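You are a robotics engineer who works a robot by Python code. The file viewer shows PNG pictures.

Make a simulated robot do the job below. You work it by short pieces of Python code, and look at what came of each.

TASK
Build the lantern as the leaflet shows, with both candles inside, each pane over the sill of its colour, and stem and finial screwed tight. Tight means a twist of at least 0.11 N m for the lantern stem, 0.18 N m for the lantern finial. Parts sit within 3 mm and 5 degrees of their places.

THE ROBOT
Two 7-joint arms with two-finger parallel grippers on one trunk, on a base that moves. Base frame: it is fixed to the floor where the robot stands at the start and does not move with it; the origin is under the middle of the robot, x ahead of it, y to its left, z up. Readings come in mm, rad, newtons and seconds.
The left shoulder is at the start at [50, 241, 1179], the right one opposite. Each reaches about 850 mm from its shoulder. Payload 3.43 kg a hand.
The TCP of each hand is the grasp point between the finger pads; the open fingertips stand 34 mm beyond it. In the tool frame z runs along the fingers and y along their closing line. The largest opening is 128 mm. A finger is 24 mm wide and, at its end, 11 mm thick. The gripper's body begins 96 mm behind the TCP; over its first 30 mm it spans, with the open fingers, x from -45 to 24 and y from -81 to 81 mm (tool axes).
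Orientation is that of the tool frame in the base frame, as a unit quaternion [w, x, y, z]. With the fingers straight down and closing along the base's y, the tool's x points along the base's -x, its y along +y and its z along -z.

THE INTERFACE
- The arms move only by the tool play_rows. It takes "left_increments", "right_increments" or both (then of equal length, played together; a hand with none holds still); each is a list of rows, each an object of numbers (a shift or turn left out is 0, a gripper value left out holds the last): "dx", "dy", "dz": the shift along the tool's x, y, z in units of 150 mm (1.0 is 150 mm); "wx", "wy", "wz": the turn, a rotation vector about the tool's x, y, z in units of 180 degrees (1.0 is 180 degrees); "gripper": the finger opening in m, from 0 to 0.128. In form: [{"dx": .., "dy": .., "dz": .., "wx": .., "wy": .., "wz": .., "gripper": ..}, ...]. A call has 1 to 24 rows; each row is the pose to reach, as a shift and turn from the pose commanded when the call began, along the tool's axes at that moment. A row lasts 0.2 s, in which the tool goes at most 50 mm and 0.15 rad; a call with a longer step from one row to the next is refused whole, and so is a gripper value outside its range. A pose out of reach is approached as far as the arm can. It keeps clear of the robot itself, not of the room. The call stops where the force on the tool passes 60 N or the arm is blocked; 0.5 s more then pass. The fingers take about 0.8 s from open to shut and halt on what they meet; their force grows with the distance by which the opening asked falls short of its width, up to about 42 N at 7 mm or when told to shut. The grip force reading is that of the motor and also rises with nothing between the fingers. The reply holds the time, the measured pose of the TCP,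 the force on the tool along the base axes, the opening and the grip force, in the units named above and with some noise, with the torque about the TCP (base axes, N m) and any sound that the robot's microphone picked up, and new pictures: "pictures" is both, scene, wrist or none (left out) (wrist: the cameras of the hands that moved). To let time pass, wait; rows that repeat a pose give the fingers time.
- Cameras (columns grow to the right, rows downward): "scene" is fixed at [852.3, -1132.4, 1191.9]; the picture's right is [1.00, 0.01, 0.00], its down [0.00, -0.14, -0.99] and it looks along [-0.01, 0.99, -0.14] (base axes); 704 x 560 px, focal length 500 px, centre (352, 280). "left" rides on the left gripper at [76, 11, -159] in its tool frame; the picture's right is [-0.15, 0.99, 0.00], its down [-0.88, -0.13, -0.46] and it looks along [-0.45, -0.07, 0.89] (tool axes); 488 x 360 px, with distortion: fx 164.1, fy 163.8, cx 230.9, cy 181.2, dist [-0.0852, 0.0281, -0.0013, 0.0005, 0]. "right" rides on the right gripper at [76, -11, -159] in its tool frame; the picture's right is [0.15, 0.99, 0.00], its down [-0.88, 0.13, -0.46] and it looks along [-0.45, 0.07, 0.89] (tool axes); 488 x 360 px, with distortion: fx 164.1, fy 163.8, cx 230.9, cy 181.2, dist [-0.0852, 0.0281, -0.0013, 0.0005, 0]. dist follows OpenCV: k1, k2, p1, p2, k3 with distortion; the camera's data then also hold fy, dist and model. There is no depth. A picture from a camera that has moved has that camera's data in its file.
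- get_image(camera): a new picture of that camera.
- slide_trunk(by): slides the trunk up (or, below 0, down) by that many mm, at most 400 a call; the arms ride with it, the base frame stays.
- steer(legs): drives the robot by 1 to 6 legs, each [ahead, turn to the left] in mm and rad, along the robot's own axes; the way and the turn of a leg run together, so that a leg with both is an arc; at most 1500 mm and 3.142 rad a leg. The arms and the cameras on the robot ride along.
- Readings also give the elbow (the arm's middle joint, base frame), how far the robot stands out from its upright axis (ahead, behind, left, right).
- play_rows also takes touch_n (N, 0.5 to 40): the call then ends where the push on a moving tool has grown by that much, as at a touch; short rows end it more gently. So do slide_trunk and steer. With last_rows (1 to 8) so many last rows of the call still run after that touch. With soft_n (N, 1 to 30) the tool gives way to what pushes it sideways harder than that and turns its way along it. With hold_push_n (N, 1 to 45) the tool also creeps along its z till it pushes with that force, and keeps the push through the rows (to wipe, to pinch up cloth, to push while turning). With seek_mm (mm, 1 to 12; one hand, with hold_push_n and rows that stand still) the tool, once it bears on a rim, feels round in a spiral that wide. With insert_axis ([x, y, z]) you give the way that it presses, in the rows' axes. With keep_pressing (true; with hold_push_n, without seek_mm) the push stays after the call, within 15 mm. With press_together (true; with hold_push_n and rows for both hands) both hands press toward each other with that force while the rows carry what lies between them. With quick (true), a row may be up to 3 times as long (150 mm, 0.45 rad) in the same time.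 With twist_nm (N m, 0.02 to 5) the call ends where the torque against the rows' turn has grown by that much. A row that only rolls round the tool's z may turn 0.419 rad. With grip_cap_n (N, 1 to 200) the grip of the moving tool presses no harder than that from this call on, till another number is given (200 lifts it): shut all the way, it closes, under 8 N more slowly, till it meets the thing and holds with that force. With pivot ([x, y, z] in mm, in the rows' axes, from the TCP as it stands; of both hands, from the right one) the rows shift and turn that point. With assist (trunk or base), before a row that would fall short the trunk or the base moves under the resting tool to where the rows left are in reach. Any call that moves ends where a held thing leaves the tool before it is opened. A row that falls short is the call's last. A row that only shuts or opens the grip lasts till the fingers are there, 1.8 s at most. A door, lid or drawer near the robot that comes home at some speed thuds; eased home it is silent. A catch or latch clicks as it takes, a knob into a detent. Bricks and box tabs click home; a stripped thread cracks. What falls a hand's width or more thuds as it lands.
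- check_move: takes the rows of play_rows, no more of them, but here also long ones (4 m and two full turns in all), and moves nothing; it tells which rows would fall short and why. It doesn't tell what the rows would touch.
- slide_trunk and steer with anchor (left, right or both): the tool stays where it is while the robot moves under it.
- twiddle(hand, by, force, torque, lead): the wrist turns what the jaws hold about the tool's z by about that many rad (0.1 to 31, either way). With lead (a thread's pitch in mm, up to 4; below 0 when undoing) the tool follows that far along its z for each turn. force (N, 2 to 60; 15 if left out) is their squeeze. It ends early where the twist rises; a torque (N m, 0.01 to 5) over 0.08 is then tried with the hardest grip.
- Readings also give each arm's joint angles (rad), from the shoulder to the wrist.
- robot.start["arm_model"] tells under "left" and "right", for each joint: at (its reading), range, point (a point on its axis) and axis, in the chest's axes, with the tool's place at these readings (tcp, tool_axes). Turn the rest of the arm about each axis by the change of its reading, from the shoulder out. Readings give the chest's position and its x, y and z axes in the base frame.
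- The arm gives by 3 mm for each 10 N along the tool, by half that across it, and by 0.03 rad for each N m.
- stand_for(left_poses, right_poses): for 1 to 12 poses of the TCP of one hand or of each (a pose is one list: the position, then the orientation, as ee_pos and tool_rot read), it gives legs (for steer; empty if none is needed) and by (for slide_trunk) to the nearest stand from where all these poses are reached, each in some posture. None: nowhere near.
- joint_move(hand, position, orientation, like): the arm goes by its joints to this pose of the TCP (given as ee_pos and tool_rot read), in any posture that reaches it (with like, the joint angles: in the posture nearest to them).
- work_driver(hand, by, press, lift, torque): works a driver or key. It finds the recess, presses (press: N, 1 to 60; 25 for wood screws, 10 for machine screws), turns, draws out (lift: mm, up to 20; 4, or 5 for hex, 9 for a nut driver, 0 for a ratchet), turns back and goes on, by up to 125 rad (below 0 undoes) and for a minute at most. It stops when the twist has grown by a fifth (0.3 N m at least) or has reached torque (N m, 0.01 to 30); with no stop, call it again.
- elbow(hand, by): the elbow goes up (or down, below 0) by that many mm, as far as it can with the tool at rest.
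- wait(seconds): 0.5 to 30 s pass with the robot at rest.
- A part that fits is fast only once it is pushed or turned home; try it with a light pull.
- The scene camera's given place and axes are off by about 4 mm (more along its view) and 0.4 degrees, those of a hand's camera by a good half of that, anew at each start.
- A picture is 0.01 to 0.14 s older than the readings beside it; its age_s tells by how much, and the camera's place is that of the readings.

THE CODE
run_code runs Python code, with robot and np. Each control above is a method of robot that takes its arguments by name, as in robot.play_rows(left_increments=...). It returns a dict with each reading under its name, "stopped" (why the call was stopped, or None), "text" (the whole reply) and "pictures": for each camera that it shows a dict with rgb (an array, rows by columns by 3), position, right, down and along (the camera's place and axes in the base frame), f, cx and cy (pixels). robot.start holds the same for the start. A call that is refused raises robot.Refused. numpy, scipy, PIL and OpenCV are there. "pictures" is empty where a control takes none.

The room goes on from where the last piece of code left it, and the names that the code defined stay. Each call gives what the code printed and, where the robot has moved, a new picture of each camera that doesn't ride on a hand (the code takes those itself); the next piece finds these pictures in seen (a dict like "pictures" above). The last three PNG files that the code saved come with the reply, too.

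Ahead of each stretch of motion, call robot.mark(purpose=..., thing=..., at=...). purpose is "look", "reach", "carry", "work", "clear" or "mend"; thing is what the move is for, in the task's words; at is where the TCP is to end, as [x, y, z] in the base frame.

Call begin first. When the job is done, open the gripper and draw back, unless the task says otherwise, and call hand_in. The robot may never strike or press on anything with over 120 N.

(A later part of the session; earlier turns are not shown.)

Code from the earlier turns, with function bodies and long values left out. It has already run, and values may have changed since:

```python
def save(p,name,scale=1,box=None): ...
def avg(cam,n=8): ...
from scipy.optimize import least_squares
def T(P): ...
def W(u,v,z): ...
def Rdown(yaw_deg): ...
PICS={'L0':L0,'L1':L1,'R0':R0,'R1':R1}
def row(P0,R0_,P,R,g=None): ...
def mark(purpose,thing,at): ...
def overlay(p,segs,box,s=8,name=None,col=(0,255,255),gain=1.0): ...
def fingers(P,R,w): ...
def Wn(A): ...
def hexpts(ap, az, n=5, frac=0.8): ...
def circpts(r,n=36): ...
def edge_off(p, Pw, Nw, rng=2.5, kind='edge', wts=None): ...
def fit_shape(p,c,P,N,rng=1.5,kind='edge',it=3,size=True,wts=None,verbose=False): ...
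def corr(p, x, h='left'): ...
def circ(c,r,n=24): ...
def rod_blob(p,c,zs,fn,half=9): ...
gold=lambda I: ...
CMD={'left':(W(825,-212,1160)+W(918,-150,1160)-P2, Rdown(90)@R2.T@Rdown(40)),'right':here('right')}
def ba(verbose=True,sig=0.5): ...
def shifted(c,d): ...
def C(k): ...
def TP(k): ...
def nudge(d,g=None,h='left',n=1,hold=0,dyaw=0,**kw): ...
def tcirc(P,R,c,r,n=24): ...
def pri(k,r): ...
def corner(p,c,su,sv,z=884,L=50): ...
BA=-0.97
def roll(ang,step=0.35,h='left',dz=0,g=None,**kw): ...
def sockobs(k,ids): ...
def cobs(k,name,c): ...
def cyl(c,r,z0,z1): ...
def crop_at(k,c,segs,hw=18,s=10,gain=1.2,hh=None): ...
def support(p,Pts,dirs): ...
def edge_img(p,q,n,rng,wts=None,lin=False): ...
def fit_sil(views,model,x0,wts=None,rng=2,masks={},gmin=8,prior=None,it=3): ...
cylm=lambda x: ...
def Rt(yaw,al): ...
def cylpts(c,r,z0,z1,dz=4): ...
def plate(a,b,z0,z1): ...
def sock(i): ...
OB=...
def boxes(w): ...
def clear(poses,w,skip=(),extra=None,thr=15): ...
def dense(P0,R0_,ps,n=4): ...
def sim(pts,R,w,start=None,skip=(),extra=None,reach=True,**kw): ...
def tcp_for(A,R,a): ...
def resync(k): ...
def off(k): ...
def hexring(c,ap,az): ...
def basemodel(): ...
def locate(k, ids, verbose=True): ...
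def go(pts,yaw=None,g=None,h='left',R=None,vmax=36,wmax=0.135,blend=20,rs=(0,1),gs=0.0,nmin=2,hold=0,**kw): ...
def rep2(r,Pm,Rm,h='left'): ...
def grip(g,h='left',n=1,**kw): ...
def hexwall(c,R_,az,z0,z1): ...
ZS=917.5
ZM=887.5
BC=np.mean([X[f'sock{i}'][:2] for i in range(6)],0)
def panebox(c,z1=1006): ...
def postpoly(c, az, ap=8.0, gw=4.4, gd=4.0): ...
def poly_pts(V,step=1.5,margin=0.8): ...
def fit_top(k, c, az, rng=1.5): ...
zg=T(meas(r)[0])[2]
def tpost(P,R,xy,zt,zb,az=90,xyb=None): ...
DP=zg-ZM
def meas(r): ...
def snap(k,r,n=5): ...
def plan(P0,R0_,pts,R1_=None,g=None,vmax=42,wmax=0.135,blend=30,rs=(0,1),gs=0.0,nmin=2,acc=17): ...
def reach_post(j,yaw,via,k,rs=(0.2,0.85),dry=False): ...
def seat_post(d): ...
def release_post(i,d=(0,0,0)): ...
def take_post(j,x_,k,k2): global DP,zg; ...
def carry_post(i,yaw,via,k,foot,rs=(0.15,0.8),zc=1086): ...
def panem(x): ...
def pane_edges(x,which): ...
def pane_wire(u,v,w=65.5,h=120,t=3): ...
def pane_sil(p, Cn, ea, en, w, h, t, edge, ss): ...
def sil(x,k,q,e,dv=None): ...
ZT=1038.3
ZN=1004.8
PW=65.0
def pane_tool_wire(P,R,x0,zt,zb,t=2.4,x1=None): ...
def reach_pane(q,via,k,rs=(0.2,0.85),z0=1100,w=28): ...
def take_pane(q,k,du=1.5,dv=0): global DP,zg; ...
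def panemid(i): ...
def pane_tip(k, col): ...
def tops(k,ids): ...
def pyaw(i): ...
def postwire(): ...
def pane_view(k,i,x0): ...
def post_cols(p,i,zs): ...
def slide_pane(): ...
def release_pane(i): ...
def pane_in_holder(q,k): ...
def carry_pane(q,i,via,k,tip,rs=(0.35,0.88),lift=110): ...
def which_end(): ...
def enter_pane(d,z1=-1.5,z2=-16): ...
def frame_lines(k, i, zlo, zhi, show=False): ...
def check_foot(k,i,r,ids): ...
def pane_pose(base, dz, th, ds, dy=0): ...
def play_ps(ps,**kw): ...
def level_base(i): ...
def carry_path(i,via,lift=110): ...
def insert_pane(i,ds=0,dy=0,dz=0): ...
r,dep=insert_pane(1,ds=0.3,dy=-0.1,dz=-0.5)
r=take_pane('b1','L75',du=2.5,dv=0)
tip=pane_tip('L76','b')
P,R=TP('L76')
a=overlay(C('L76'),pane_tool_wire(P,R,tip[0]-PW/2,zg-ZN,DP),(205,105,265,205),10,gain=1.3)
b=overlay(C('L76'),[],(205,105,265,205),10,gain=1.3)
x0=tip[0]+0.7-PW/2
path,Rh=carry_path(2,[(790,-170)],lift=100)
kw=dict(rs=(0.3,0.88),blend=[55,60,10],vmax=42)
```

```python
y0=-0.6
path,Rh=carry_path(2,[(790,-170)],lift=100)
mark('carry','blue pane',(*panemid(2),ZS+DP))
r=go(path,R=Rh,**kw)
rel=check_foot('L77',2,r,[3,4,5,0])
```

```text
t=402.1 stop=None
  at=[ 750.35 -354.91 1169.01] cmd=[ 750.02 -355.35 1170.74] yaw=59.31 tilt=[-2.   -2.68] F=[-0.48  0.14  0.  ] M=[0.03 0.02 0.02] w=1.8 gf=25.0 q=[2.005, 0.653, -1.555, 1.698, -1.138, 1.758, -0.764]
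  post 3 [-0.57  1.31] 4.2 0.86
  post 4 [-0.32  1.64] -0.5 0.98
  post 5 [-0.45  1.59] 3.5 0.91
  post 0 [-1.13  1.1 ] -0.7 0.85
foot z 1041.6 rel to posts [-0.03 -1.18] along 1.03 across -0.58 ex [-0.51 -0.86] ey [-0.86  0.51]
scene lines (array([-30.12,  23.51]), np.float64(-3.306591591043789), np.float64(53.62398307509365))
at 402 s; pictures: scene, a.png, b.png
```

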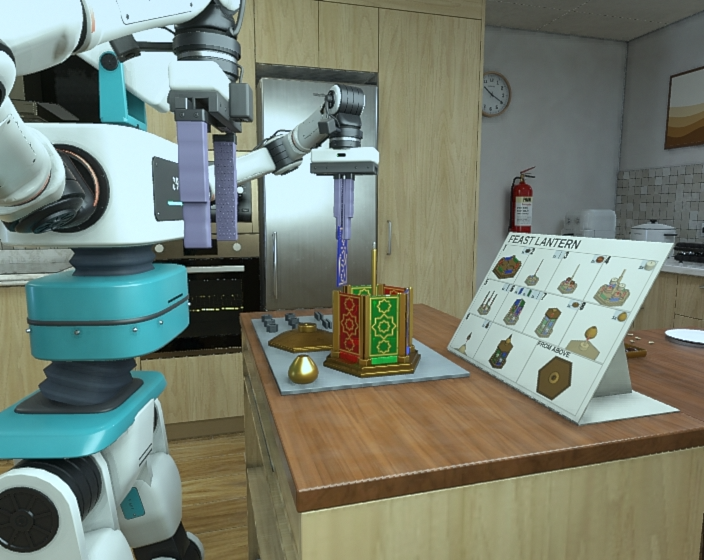

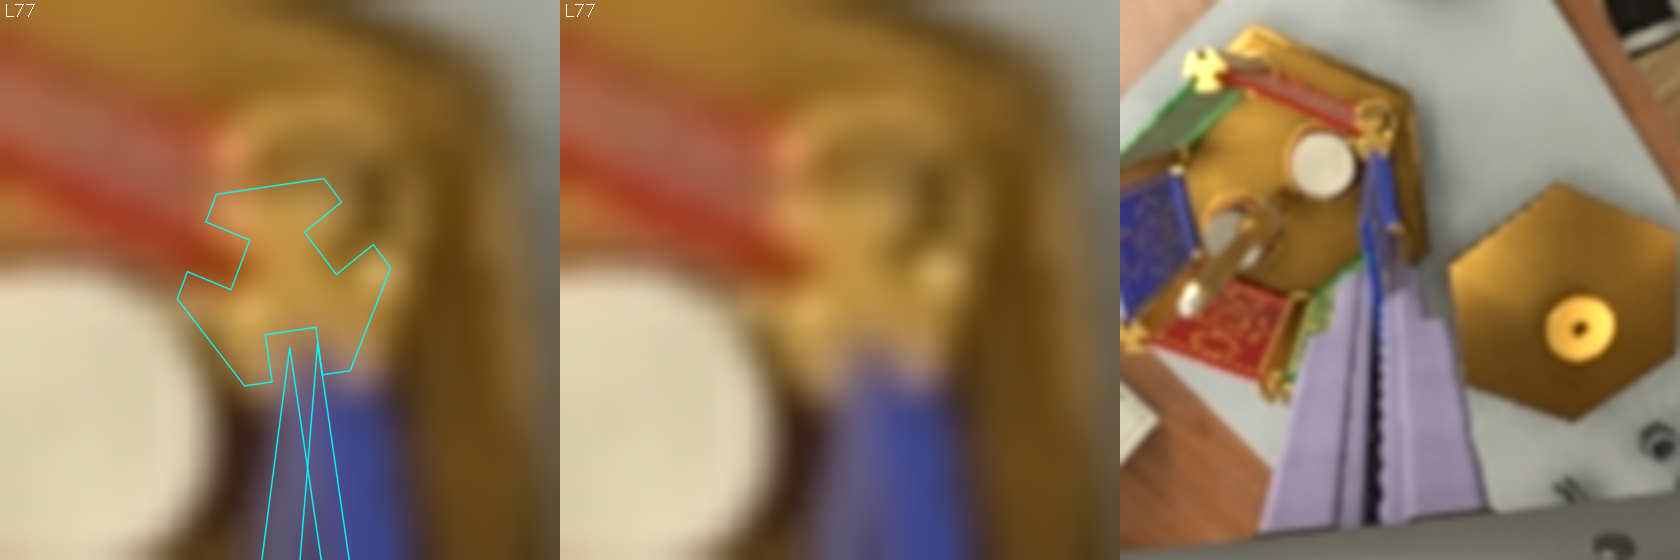

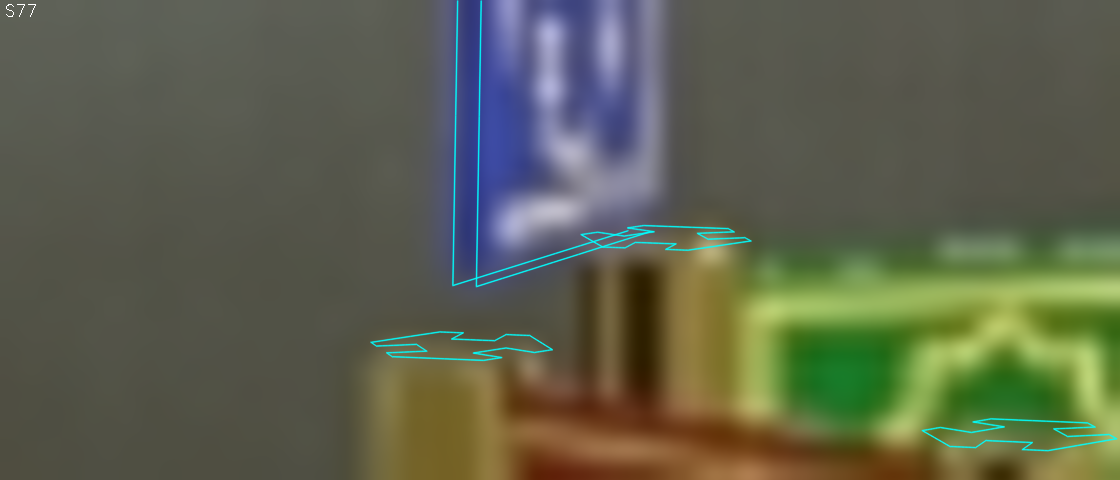

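```python
r,dep=insert_pane(2,ds=0.0,dy=0.4,dz=0.3)
if dep>10 and not r['stopped']: r,zb=slide_pane()
```

```text
t=403.4 stop=stopped in row 4 (left hand): the force on the tool changed by as much as was asked; the comman
  at=[ 749.41 -355.14 1166.26] cmd=[ 749.68 -355.14 1166.24] yaw=59.31 tilt=[-2.   -2.79] F=[-0.56 -0.46  3.  ] M=[ 0.05 -0.06 -0.04] w=1.8 gf=25.7 q=[2.0, 0.658, -1.555, 1.71, -1.145, 1.752, -0.759]
  corners z near/far [np.float64(1040.8), np.float64(1036.9)] tool F [ 0.86  0.26 -2.95] tool M [ 0.02 -0.07  0.04]
below post tops -0.2
at 403 s; pictures: scene
```

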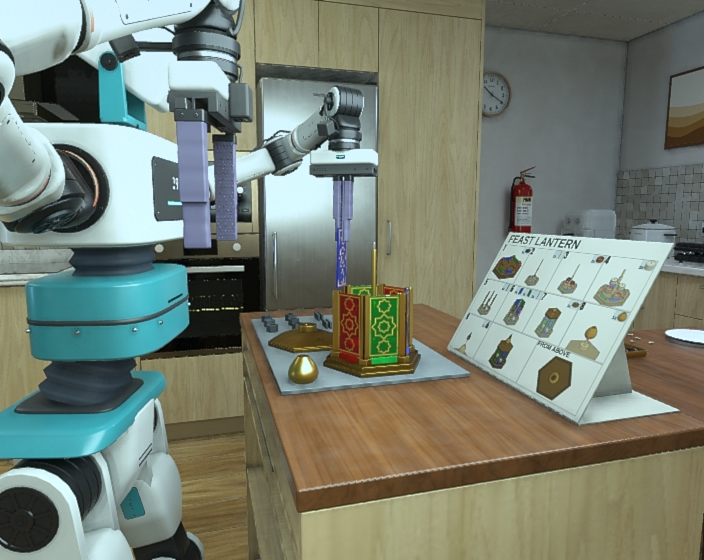

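```python
rel=check_foot('L78',2,r,[3,4,5,0])
P,R=TP('L78')
a=crop_at('S78',(*sock(2),ZT+2),postwire()+pane_tool_wire(P,R,x0,zg-ZN,DP),hw=14,hh=12,s=25,gain=1.3); b=crop_at('S78',(*sock(2),ZT+2),[],hw=14,hh=12,s=25,gain=1.3)
c_=crop_at('S77',(*sock(2),ZT+2),[],hw=14,hh=12,s=25,gain=1.3); d_=crop_at('S74',(*sock(2),ZT+2),[],hw=14,hh=12,s=25,gain=1.3)
save(np.vstack([np.hstack([a,b]),np.hstack([d_,c_])]),'c.png')
```

```text
post 3 [-0.48  0.05] 2.5 0.87
  post 4 [-0.24  0.07] -0.3 0.98
  post 5 [-0.49  0.27] 2.3 0.86
  post 0 [-0.95 -0.43] -2.4 0.85
foot z 1038.8 rel to posts [-1.06 -0.23] along 0.74 across 0.79 ex [-0.51 -0.86] ey [-0.86  0.51]
scene lines (array([-30.06,  25.08]), np.float64(-2.4887025042032693), np.float64(55.1402296334371))
at 403 s; pictures: a.png, b.png, c.png
```

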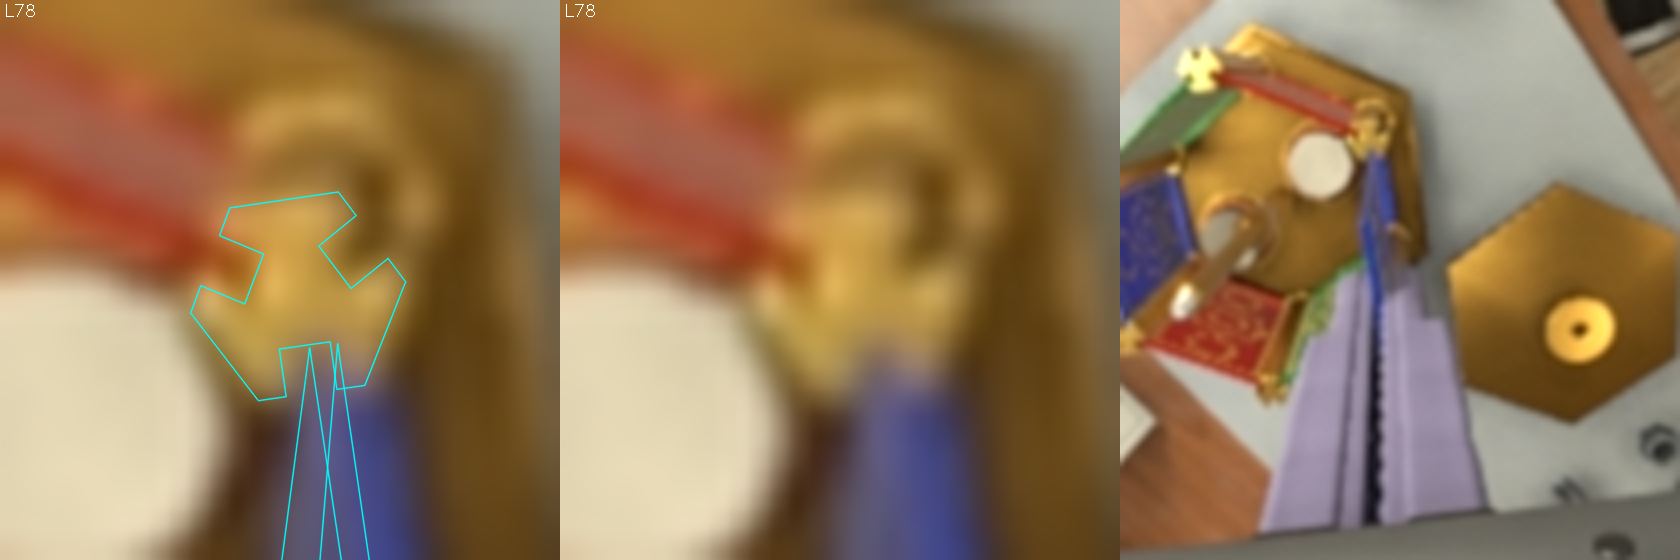

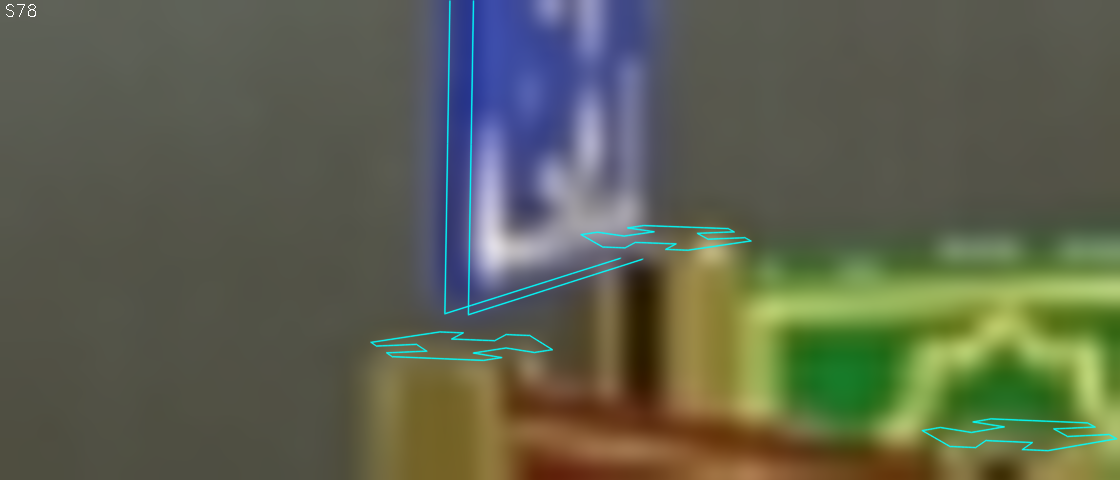

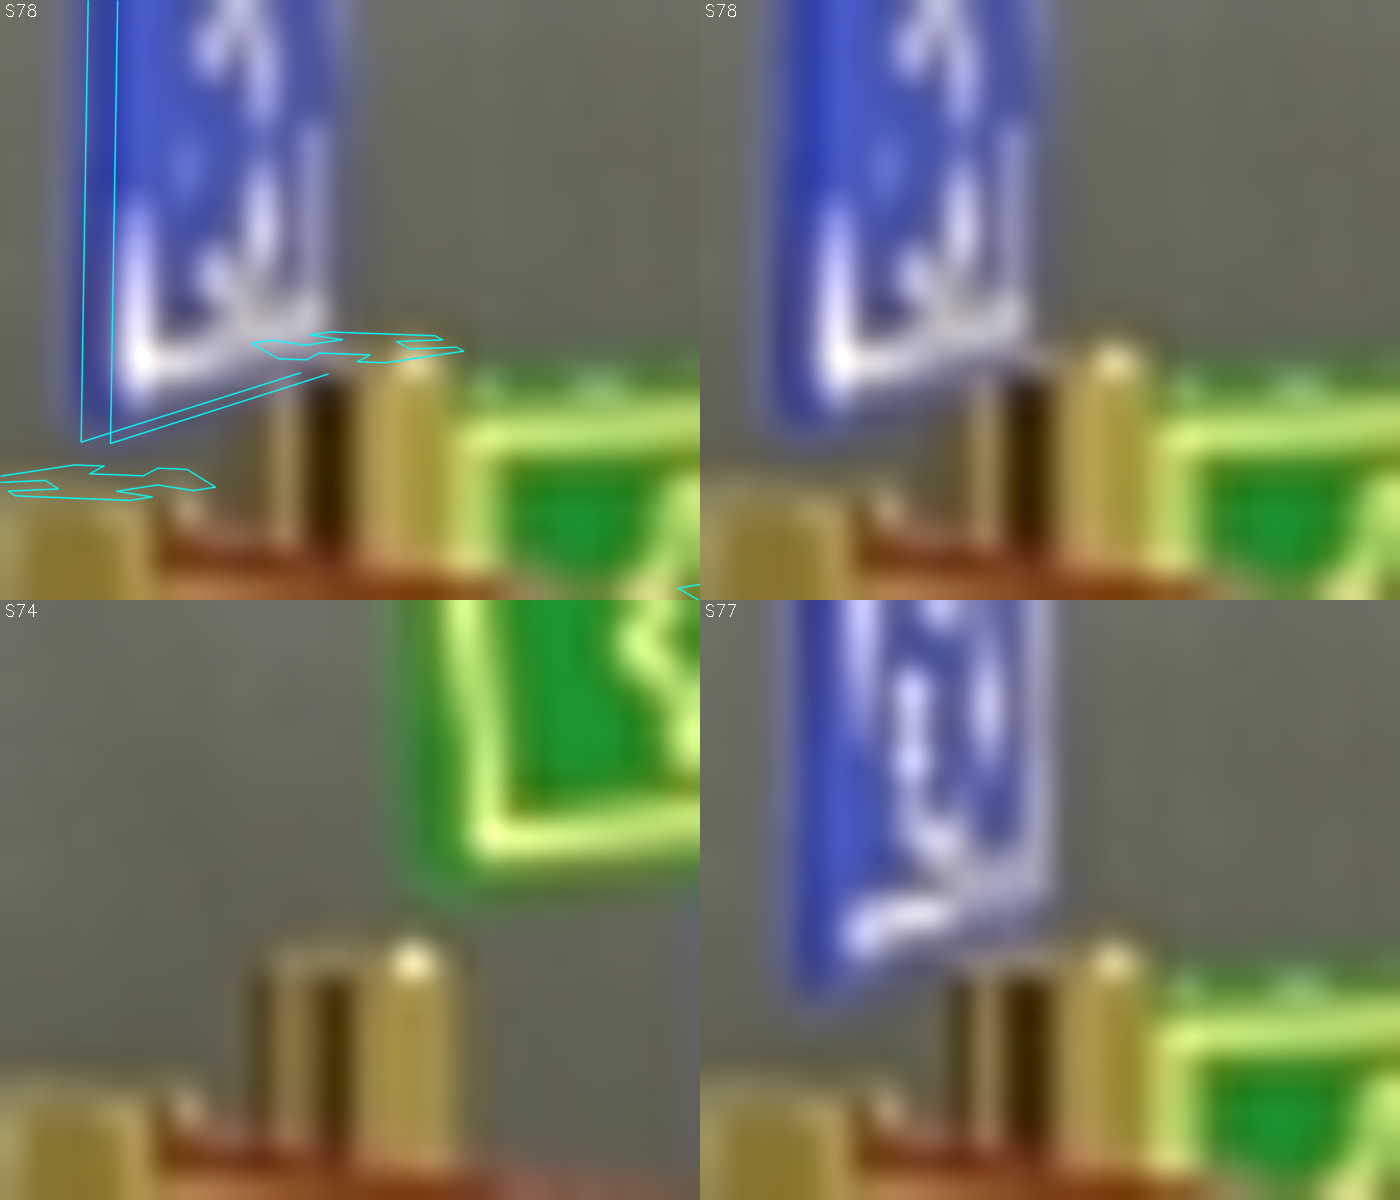

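```python
mark('mend','blue pane',(*panemid(2),ZS+DP))
b=level_base(2)
r=play_ps([pane_pose(b,*a) for a in [(5.2,3.5,1.0,0.3),(5.2,3.5,1.0,-0.5),(4.4,3.5,1.0,-0.5)]])
rel=check_foot('L79',2,r,[3,4,5,0])
P,R=TP('L79')
a=crop_at('S79',(*sock(2),ZT+2),postwire()+pane_tool_wire(P,R,x0,zg-ZN,DP),hw=14,hh=12,s=25,gain=1.3); b_=crop_at('S79',(*sock(2),ZT+2),[],hw=14,hh=12,s=25,gain=1.3)
save(np.hstack([a,b_]),'b.png')
```

```text
t=404.2 stop=None
  at=[ 749.9  -355.72 1165.34] cmd=[ 750.45 -355.61 1168.14] yaw=59.24 tilt=[-2.  -2.9] F=[-0.08  0.44 -1.2 ] M=[ 0.04 -0.01  0.02] w=1.8 gf=25.1 q=[1.998, 0.654, -1.555, 1.707, -1.145, 1.752, -0.761]
  corners z near/far [np.float64(1039.9), np.float64(1035.9)] tool F [-0.41  0.29  1.18] tool M [-0.01 -0.04 -0.02]
  post 3 [-0.64  0.25] -0.2 0.83
  post 4 [-0.6  0.7] -0.2 0.98
  post 5 [-0.84  0.64] 1.4 0.92
  post 0 [-1.37  0.23] -2.4 0.83
foot z 1037.9 rel to posts [-0.24 -1.52] along 1.43 across -0.57 ex [-0.51 -0.86] ey [-0.86  0.51]
scene lines (array([-30.01,  23.52]), np.float64(-3.2446454666377758), np.float64(53.530809091875014))
at 404 s; pictures: scene, a.png, b.png
```

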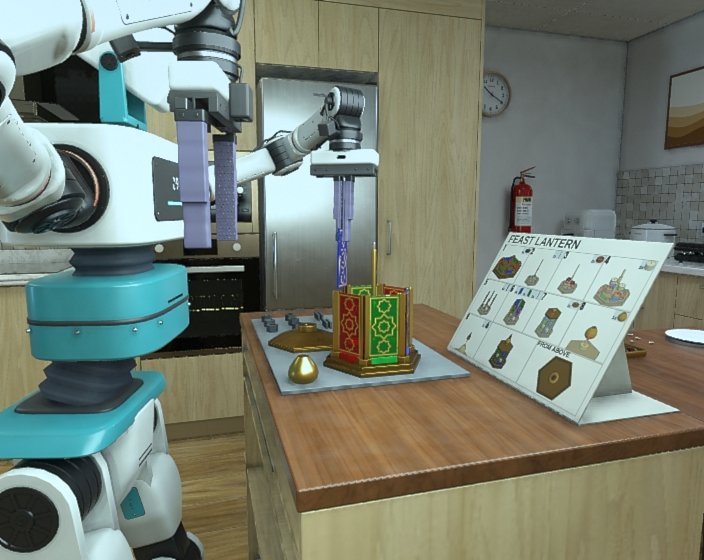

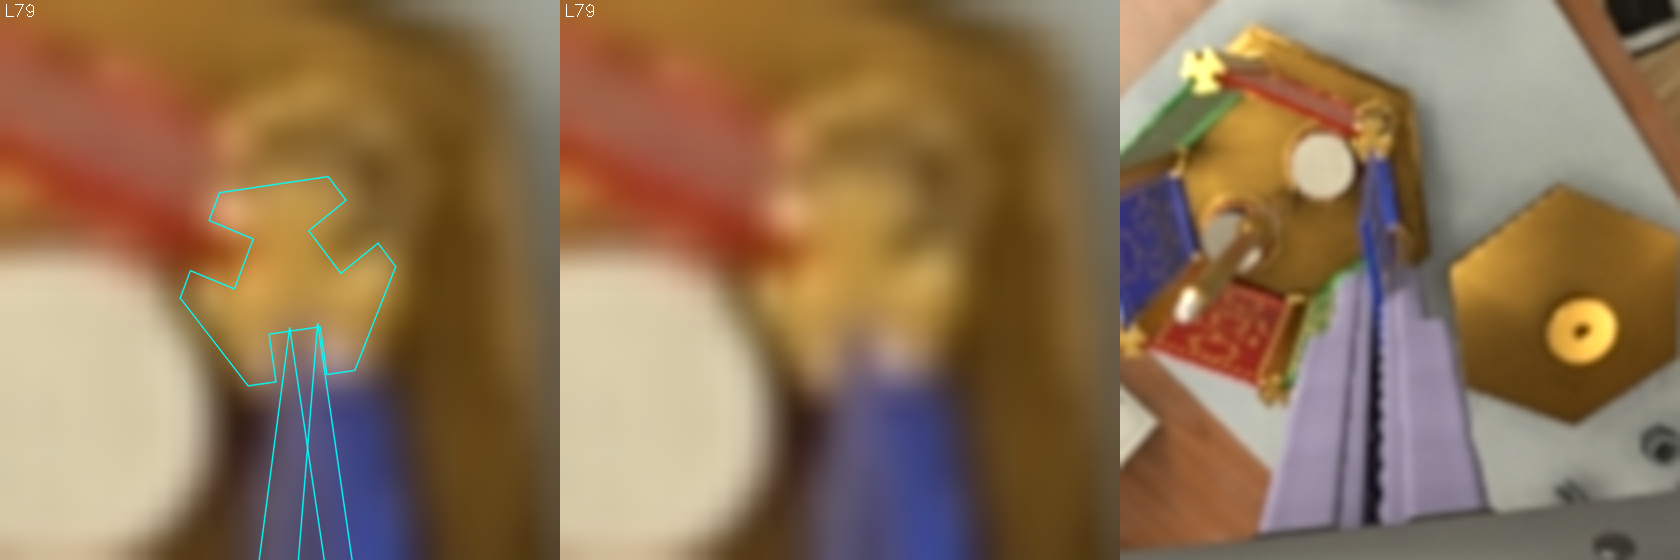

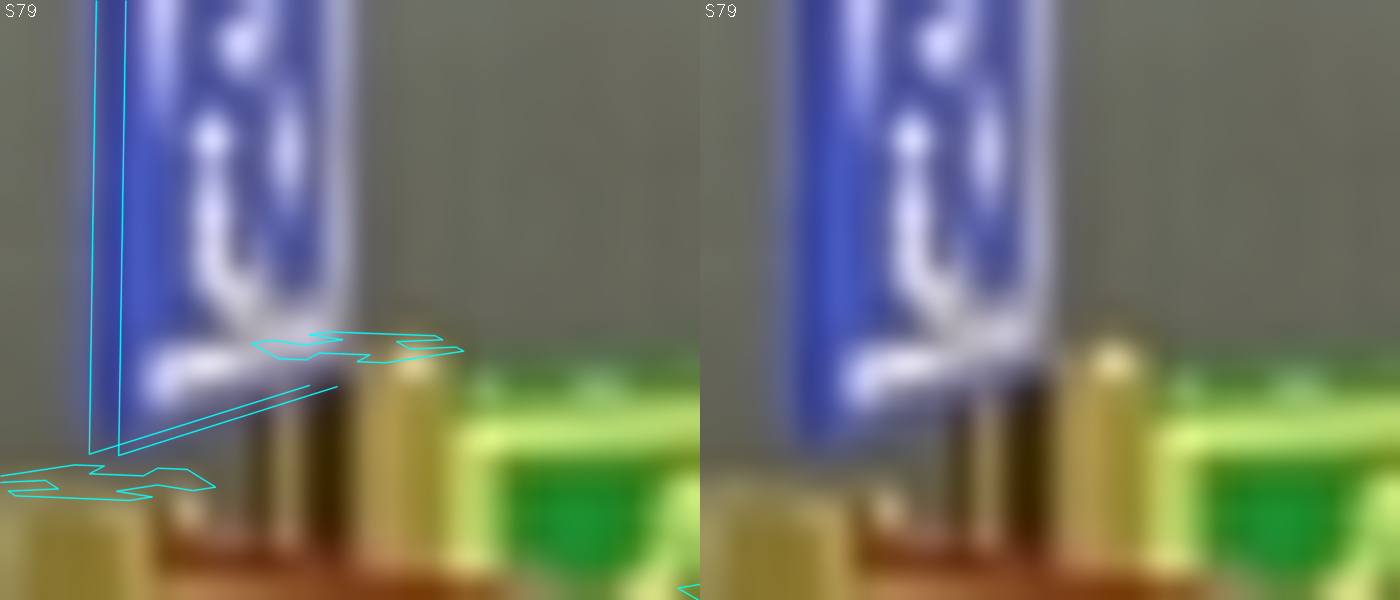

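```python
mark('carry','blue pane',(*panemid(2),ZS+DP))
seq=[(3.0,3.5,0.8),(2.6,3.5,-0.6),(2.4,3.5,-2.0),(0.5,3.5,-2.1),(-1.5,3.3,-2.1),(-4,2.7,-1.9),(-7,1.8,-1.6),(-10,0.9,-1.2),(-13,0,-0.9)]
r=play_ps([pane_pose(b,z,t,s,-0.45) for z,t,s in seq],touch_n=4)
dep=ZT-(T(meas(r)[0])[2]-DP); print('below post tops',round(dep,1))
if dep>10 and not r['stopped']: r,zb=slide_pane()
```

```text
t=406.4 stop=None
  at=[ 746.7  -358.92 1150.47] cmd=[ 747.4  -360.59 1153.04] yaw=58.91 tilt=[ 0.14 -0.1 ] F=[0.06 0.19 0.3 ] M=[-0.02 -0.01  0.01] w=1.8 gf=25.1 q=[1.991, 0.63, -1.578, 1.749, -1.19, 1.742, -0.721]
  corners z near/far [np.float64(1022.7), np.float64(1022.7)] tool F [-0.19  0.05 -0.3 ] tool M [ 0.02  0.01 -0.01]
below post tops 15.6
t=411.6 stop=stopped in row 14 (left hand): the force on the tool changed by as much as was asked; the comma
  at=[ 746.69 -359.29 1044.96] cmd=[ 747.4  -360.59 1045.03] yaw=58.88 tilt=[-0.   -0.18] F=[-0.54 -1.09  0.9 ] M=[ 0.02 -0.02 -0.01] w=1.8 gf=25.4 q=[1.826, 0.672, -1.689, 1.88, -1.368, 1.546, -0.681]
pane bottom 917.2
at 412 s; pictures: scene
```

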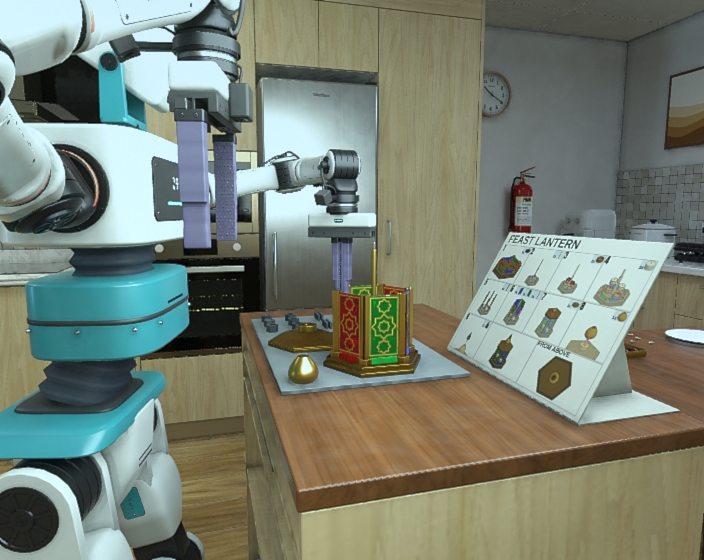

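```python
snap('L80',r)
PICS['S80']=avg('scene',12)
print(list(PICS.keys()))
save(overlay(C('S80'),[],(440,225,690,420),6,gain=1.1),'a.png')
def roofwire(c,az,Rr=92,z0=ZM,z1=ZM+4,zc0=917,zc1=932,rc=22.5):
    a=np.radians(az+60*np.arange(7)); H=lambda z:Wn(np.c_[c[0]+Rr*np.cos(a),c[1]+Rr*np.sin(a),np.full(7,z)])
    return [H(z0),H(z1),circ((*c,zc0),rc,36),circ((*c,zc1),rc,36),circ((*c,zc1),4.5,16)]
RC=np.array([702.4,-211.])
ims=[crop_at(k,(*RC,910),roofwire(RC,BA),hw=50,s=6,gain=1.1) for k in ('L74','L79','L80')]
save(np.hstack(ims),'b.png')
save(np.vstack([overlay(C('S80'),roofwire(RC,BA),(260,310,345,360),14,gain=1.3),overlay(C('S80'),[],(260,310,345,360),14,gain=1.3)]),'c.png')
```

```text
['L0', 'L1', 'R0', 'R1', 'L2', 'L3', 'S3', 'L4', 'L5', 'S5', 'L6', 'S6', 'S7', 'S8', 'L8', 'S9', 'L9', 'S10', 'L10', 'S1', 'L11', 'S11', 'L12', 'L13', 'S13', 'L14', 'L15', 'S15', 'L16', 'L17', 'L18', 'S18', 'L19', 'S19', 'S20', 'L21', 'S21', 'L22', 'S22', 'S23', 'L24', 'S24', 'L25', 'L26', 'S26', 'L27', 'S27', 'S28', 'L29', 'S29', 'L30', 'S30', 'L31', 'L32', 'S32', 'L33', 'L34', 'L35', 'S35', 'L36', 'L37', 'L38', 'S38', 'L39', 'L40', 'L41', 'S41', 'L42', 'L43', 'L44', 'S44', 'L45', 'L46', 'S46', 'L47', 'L48', 'S48', 'L49', 'S49', 'S50', 'L51', 'S51', 'L52', 'L53', 'L54', 'S54', 'S55', 'L55', 'S56', 'L56', 'L57', 'S57', 'L58', 'L59', 'L60', 'L61', 'S61', 'L62', 'S62', 'L63', 'S63', 'L64', 'L65', 'L66', 'S66', 'L67', 'S67', 'L68', 'S68', 'L69', 'S69', 'L70', 'S70', 'L71', 'S71', 'L72', 'L73', 'L74', 'S74', 'L75', 'L76', 'L77', 'S77', 'L78', 'S78', 'L79', 'S79', 'L80', 'S80']
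at 412 s; pictures: a.png, b.png, c.png
```

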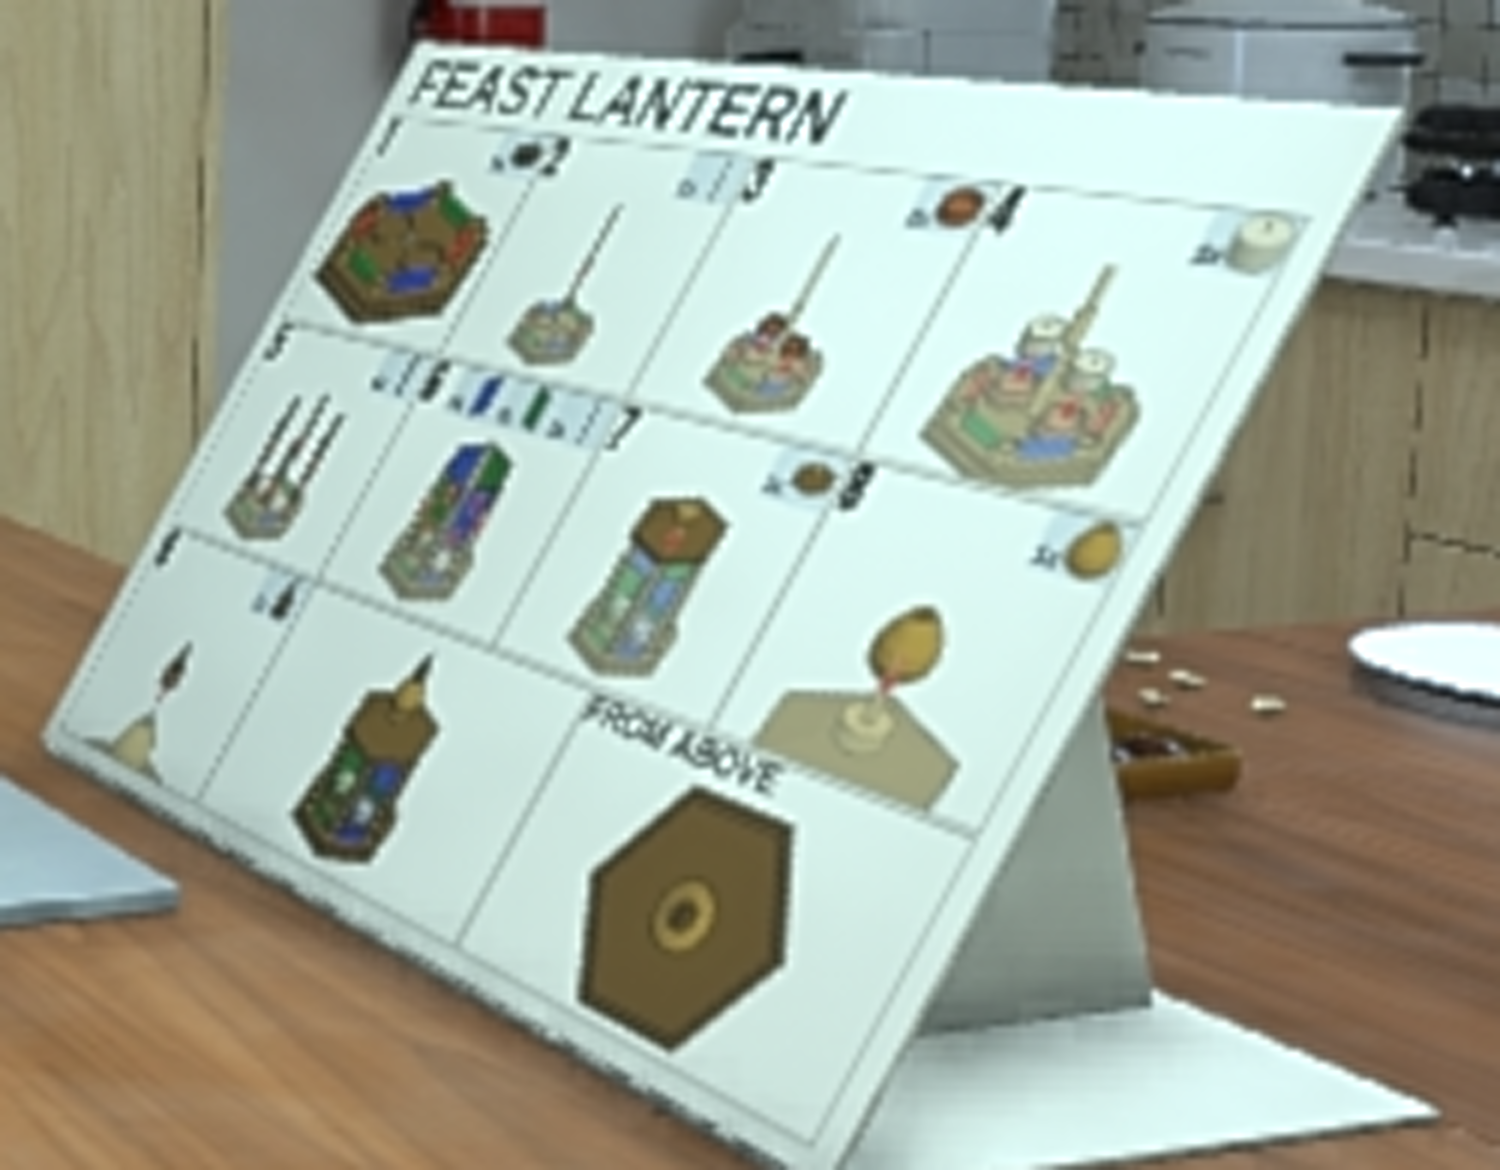

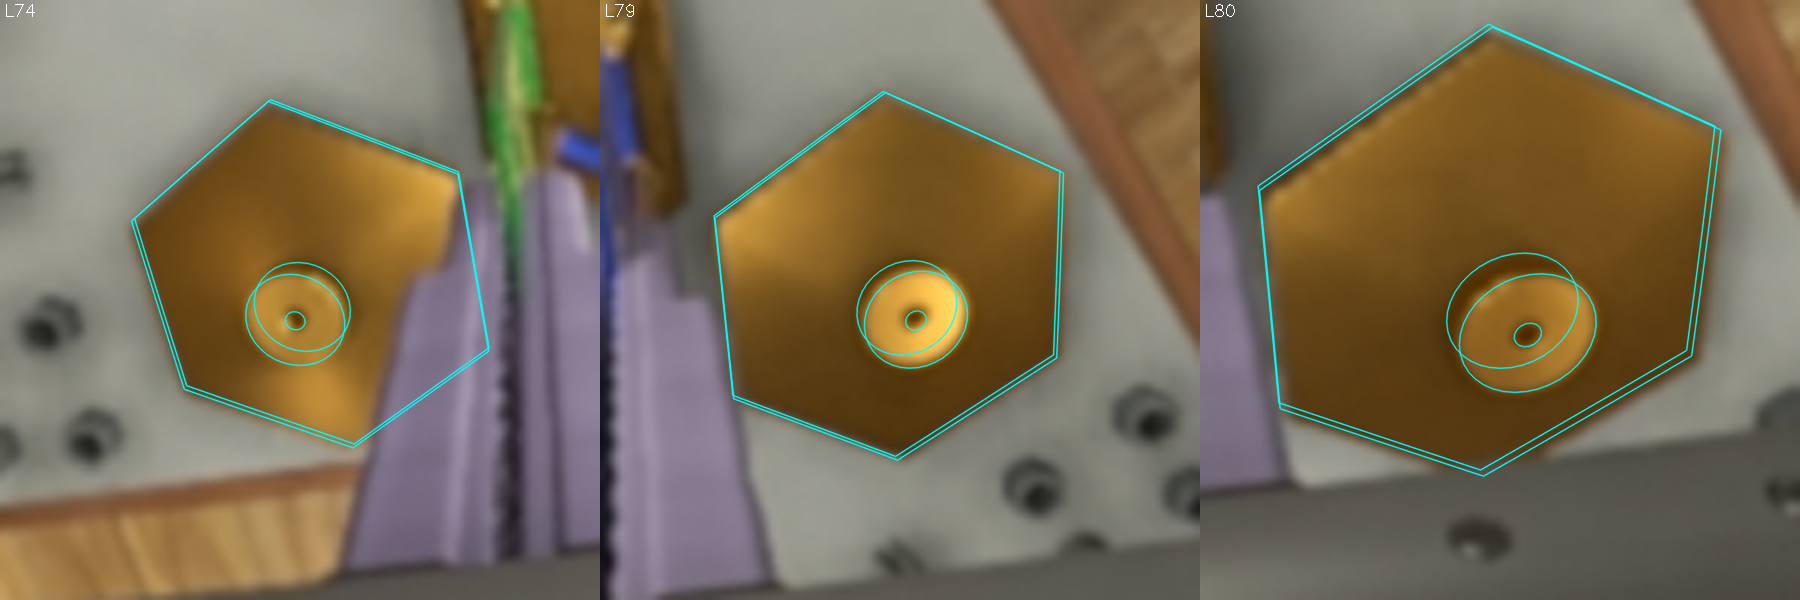

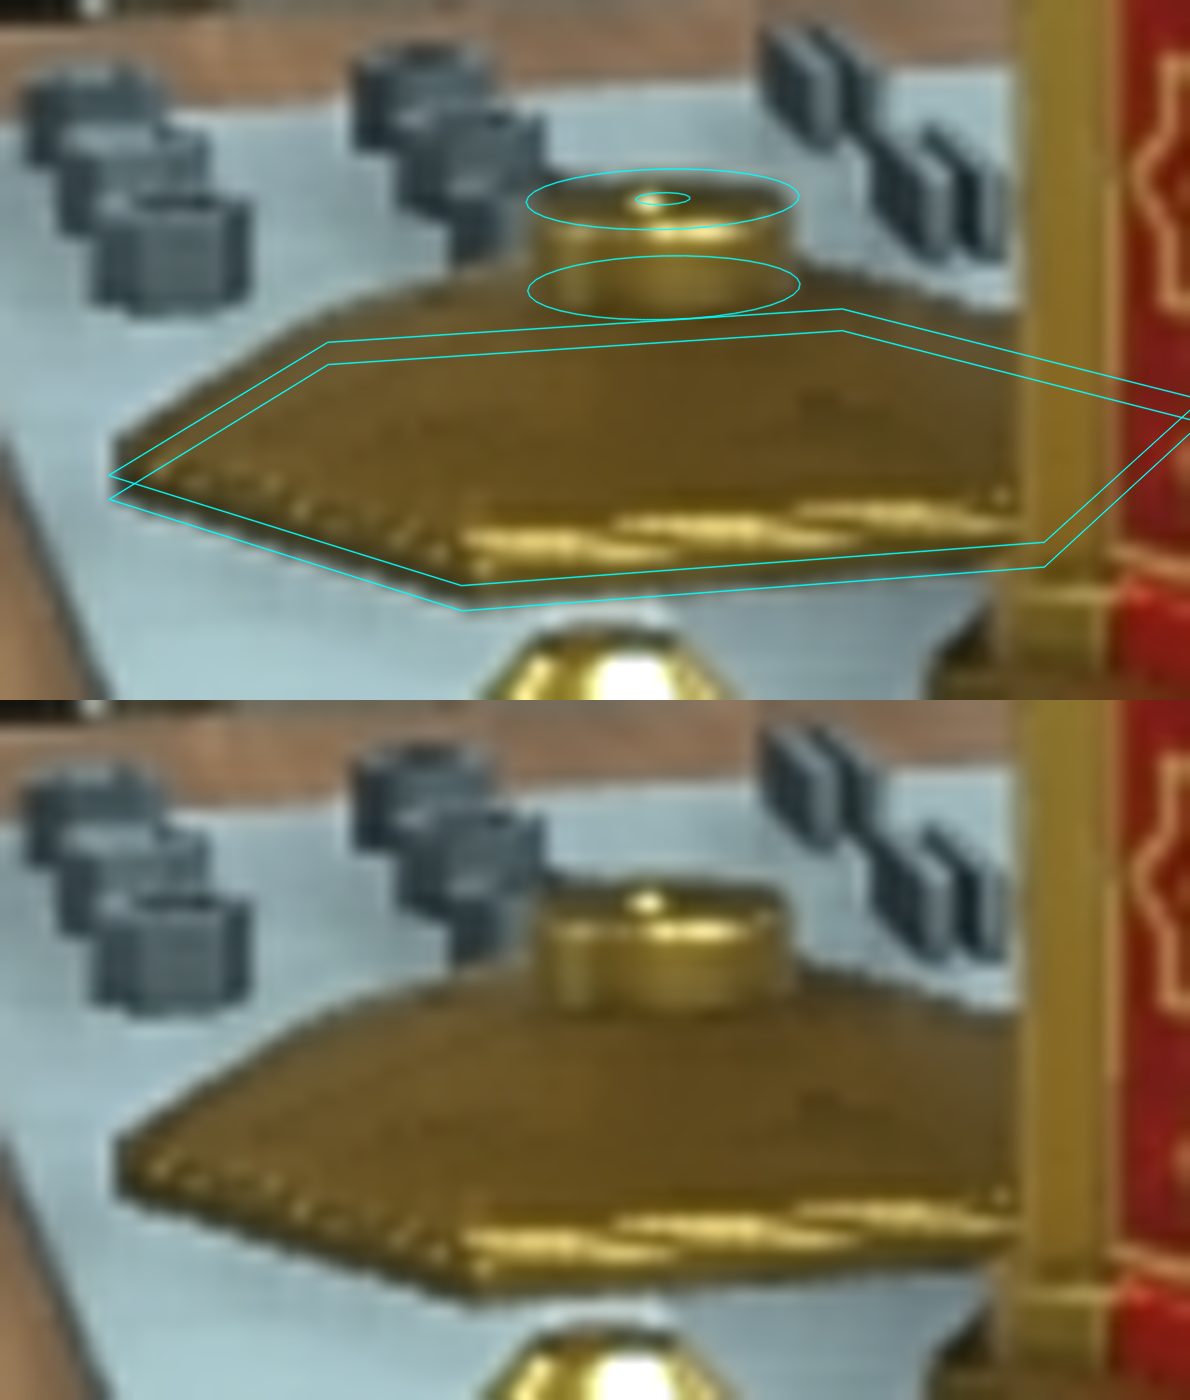

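```python
def fit_hex(k,c,az,ap,z,skip=(),wts=None,rng=2.5):
    p=C(k); c=np.array(c,float)
    for it in range(3):
        Pp,N=hexpts(ap,az+30,n=9,frac=0.8); idx=np.repeat(np.arange(6),9); ok=~np.isin(idx,skip); Pp,N=Pp[ok],N[ok]
        _,d,g,_=edge_off(p,Wn(np.r_[c,z]+Pp),Wn(N),rng if it==0 else 1.5,'edge',wts)
        A=np.c_[N[:,:2],np.ones(len(N)),(-Pp[:,1]*N[:,0]+Pp[:,0]*N[:,1])*np.pi/180]
        s=least_squares(lambda x:A@x-d,np.zeros(4),loss='soft_l1',f_scale=0.3); c+=s.x[:2]; ap+=s.x[2]; az+=s.x[3]
    return c,round(az,2),round(ap,2),round(float(np.sqrt(np.mean(s.fun**2))),2)
for k,sk in (('L74',(4,)),('L77',()),('L78',()),('L79',()),('L80',())):
    print(k,[fit_hex(k,RC,BA,78.5,z,sk,wts=np.array([1,0,-1.])) for z in (ZM+5,)],[fit_shape(C(k),(*RC,z),*circpts(21.5),rng=1.6) for z in (931,)])
```

```text
L74 [(array([ 701.04, -210.95]), np.float64(-0.62), np.float64(80.1), 2.21)] [(array([ 703.01, -211.59,  931.  ]), np.float64(1.0539644193454107), np.float64(0.8944889741142102))]
L77 [(array([ 701.46, -208.57]), np.float64(0.41), np.float64(79.6), 1.99)] [(array([ 702.15, -210.53,  931.  ]), np.float64(0.7789739960694191), np.float64(0.3557536796112147))]
L78 [(array([ 701.2, -210.2]), np.float64(0.11), np.float64(79.7), 2.06)] [(array([ 701.83, -211.88,  931.  ]), np.float64(0.6636766997974329), np.float64(0.39797557011616724))]
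L79 [(array([ 701.61, -210.37]), np.float64(0.06), np.float64(79.48), 2.04)] [(array([ 702.01, -211.99,  931.  ]), np.float64(0.6204900897684149), np.float64(0.2456089746018814))]
L80 [(array([ 701.68, -207.93]), np.float64(0.23), np.float64(80.13), 1.53)] [(array([ 702.64, -210.65,  931.  ]), np.float64(1.0471543356712534), np.float64(0.4589128063980473))]
at 412 s; pictures: none, as the robot has not moved
```

```python
def fit_hex(k,c,az,ap,z0,z1,skip=(),rng=2.5):
    p=C(k); c=np.array(c,float); cam=T(p['position'])
    for it in range(4):
        Pp,N=hexpts(ap,az+30,n=11,frac=0.8); idx=np.repeat(np.arange(6),11); ok=~np.isin(idx,skip); Pp,N=Pp[ok],N[ok]
        facing=((cam[:2]-(c+Pp[:,:2]))*N[:,:2]).sum(1)>0; Q=np.c_[c+Pp[:,:2],np.where(facing,z0,z1)]
        _,d,g,_=edge_off(p,Wn(Q),Wn(N),rng if it==0 else 1.5,'proj',[-0.6,0,1.])
        w=(g>0.4*np.median(g))*1.
        A=np.c_[N[:,:2],np.ones(len(N)),(-Pp[:,1]*N[:,0]+Pp[:,0]*N[:,1])*np.pi/180]
        s=least_squares(lambda x:(A@x-d)*w,np.zeros(4),loss='soft_l1',f_scale=0.3); c+=s.x[:2]; ap+=s.x[2]; az+=s.x[3]
    return c,round(az,2),round(ap,2),round(float(np.sqrt(np.mean(s.fun**2))),2)
for k,sk in (('L74',(4,)),('L77',()),('L78',()),('L79',()),('L80',())):
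    print(k,fit_hex(k,RC,0,79,ZM,ZM+10,sk))
for yw in (0,30,60,90,120,150,180):
    for z in (1208,):
        P0,R0=CMD['left']
        rows=[row(P0,R0,W(740,-300,z),Rdown(yw)),row(P0,R0,W(*BC,z),Rdown(yw)),row(P0,R0,W(*BC,1100),Rdown(yw))]
        print(yw,robot.check_move(left_increments=rows)['text'][:300])
print(OB.keys())
```

```text
L74 (array([ 703.03, -211.67]), np.float64(-0.04), np.float64(77.96), 0.47)
L77 (array([ 701.82, -210.76]), np.float64(0.09), np.float64(78.1), 0.75)
L78 (array([ 701.56, -212.39]), np.float64(-0.29), np.float64(78.18), 0.66)
L79 (array([ 701.75, -212.41]), np.float64(-0.09), np.float64(77.88), 0.61)
L80 (array([ 702.05, -210.57]), np.float64(-0.2), np.float64(78.15), 0.51)
0 every row is in reach
30 every row is in reach
60 every row is in reach
90 every row is in reach
120 every row is in reach
150 every row is in reach
180 every row is in reach
dict_keys(['stem', 'finial', 'holder', 'canA', 'canB', 'dome', 'roof', 'sills', 'cupA', 'base', 'cupB', 'set5', 'set4', 'set0', 'set3', 'set1', 'set2', 'pane0', 'pane5', 'pane4', 'pane3', 'pane1'])
at 412 s; pictures: scene
```

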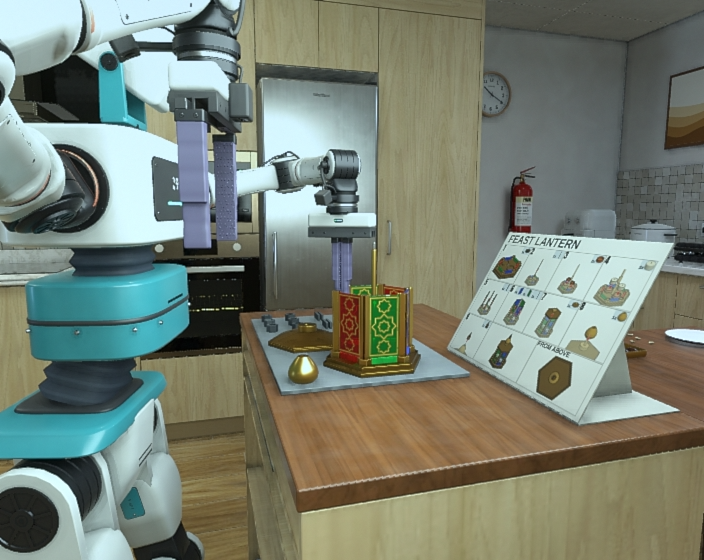

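```python
release_pane(2)
RC=np.array([702.2,-211.4]); RA=-0.1
c=T(CMD['left'][0]); path=[np.r_[c[:2],1095],(715,-260,1085),(*RC,1030),(*RC,985)]
kw=dict(rs=(0.2,0.85),blend=[18,45,25],vmax=40)
sim(path,Rdown(90),62,**kw)
mark('reach','roof',(*RC,953))
r=go(path,yaw=90,g=62,gs=0.4,**kw)
snap('L81',r); P,R=TP('L81')
print(fit_shape(C('L81'),(*RC,931),*circpts(22),rng=1.6), fit_shape(C('L81'),(*RC,931),*circpts(4.8),rng=1.3), off('L81'))
a=overlay(C('L81'),fingers(P,R,62)+roofwire(RC,RA,90,ZM,ZM+10,917,931,22),(150,90,330,260),5,gain=1.3); b=overlay(C('L81'),[],(150,90,330,260),5,gain=1.3); save(np.hstack([a,b]),'a.png')
```

```text
t=412.6 stop=None
  at=[ 746.67 -359.24 1044.96] cmd=[ 747.4  -360.59 1045.03] yaw=58.89 tilt=[-0.02 -0.18] F=[ 0.36 -0.53 -0.3 ] M=[-0.02  0.01  0.01] w=16.1 gf=0.1 q=[1.826, 0.672, -1.689, 1.88, -1.368, 1.546, -0.679]
11 rows every row is in reach {'stem': (11.0, 'fing-1', 0)}
t=415.3 stop=None
  at=[ 701.3  -211.64  985.64] cmd=[ 702.2 -211.4  985. ] yaw=89.94 tilt=[-0.09  0.02] F=[-0.62 -0.33  0.  ] M=[0.02 0.   0.02] w=61.7 gf=0.1 q=[1.752, 1.215, -1.782, 2.248, -1.545, 1.499, -0.307]
(array([ 702.19, -210.33,  931.  ]), np.float64(0.307203281482713), np.float64(0.24483751809520538)) (array([ 702.13, -210.19,  931.  ]), np.float64(0.23400135460725643), np.float64(0.22206997050519103)) [ 0.9   0.24 -0.64]
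at 415 s; pictures: scene, a.png
```

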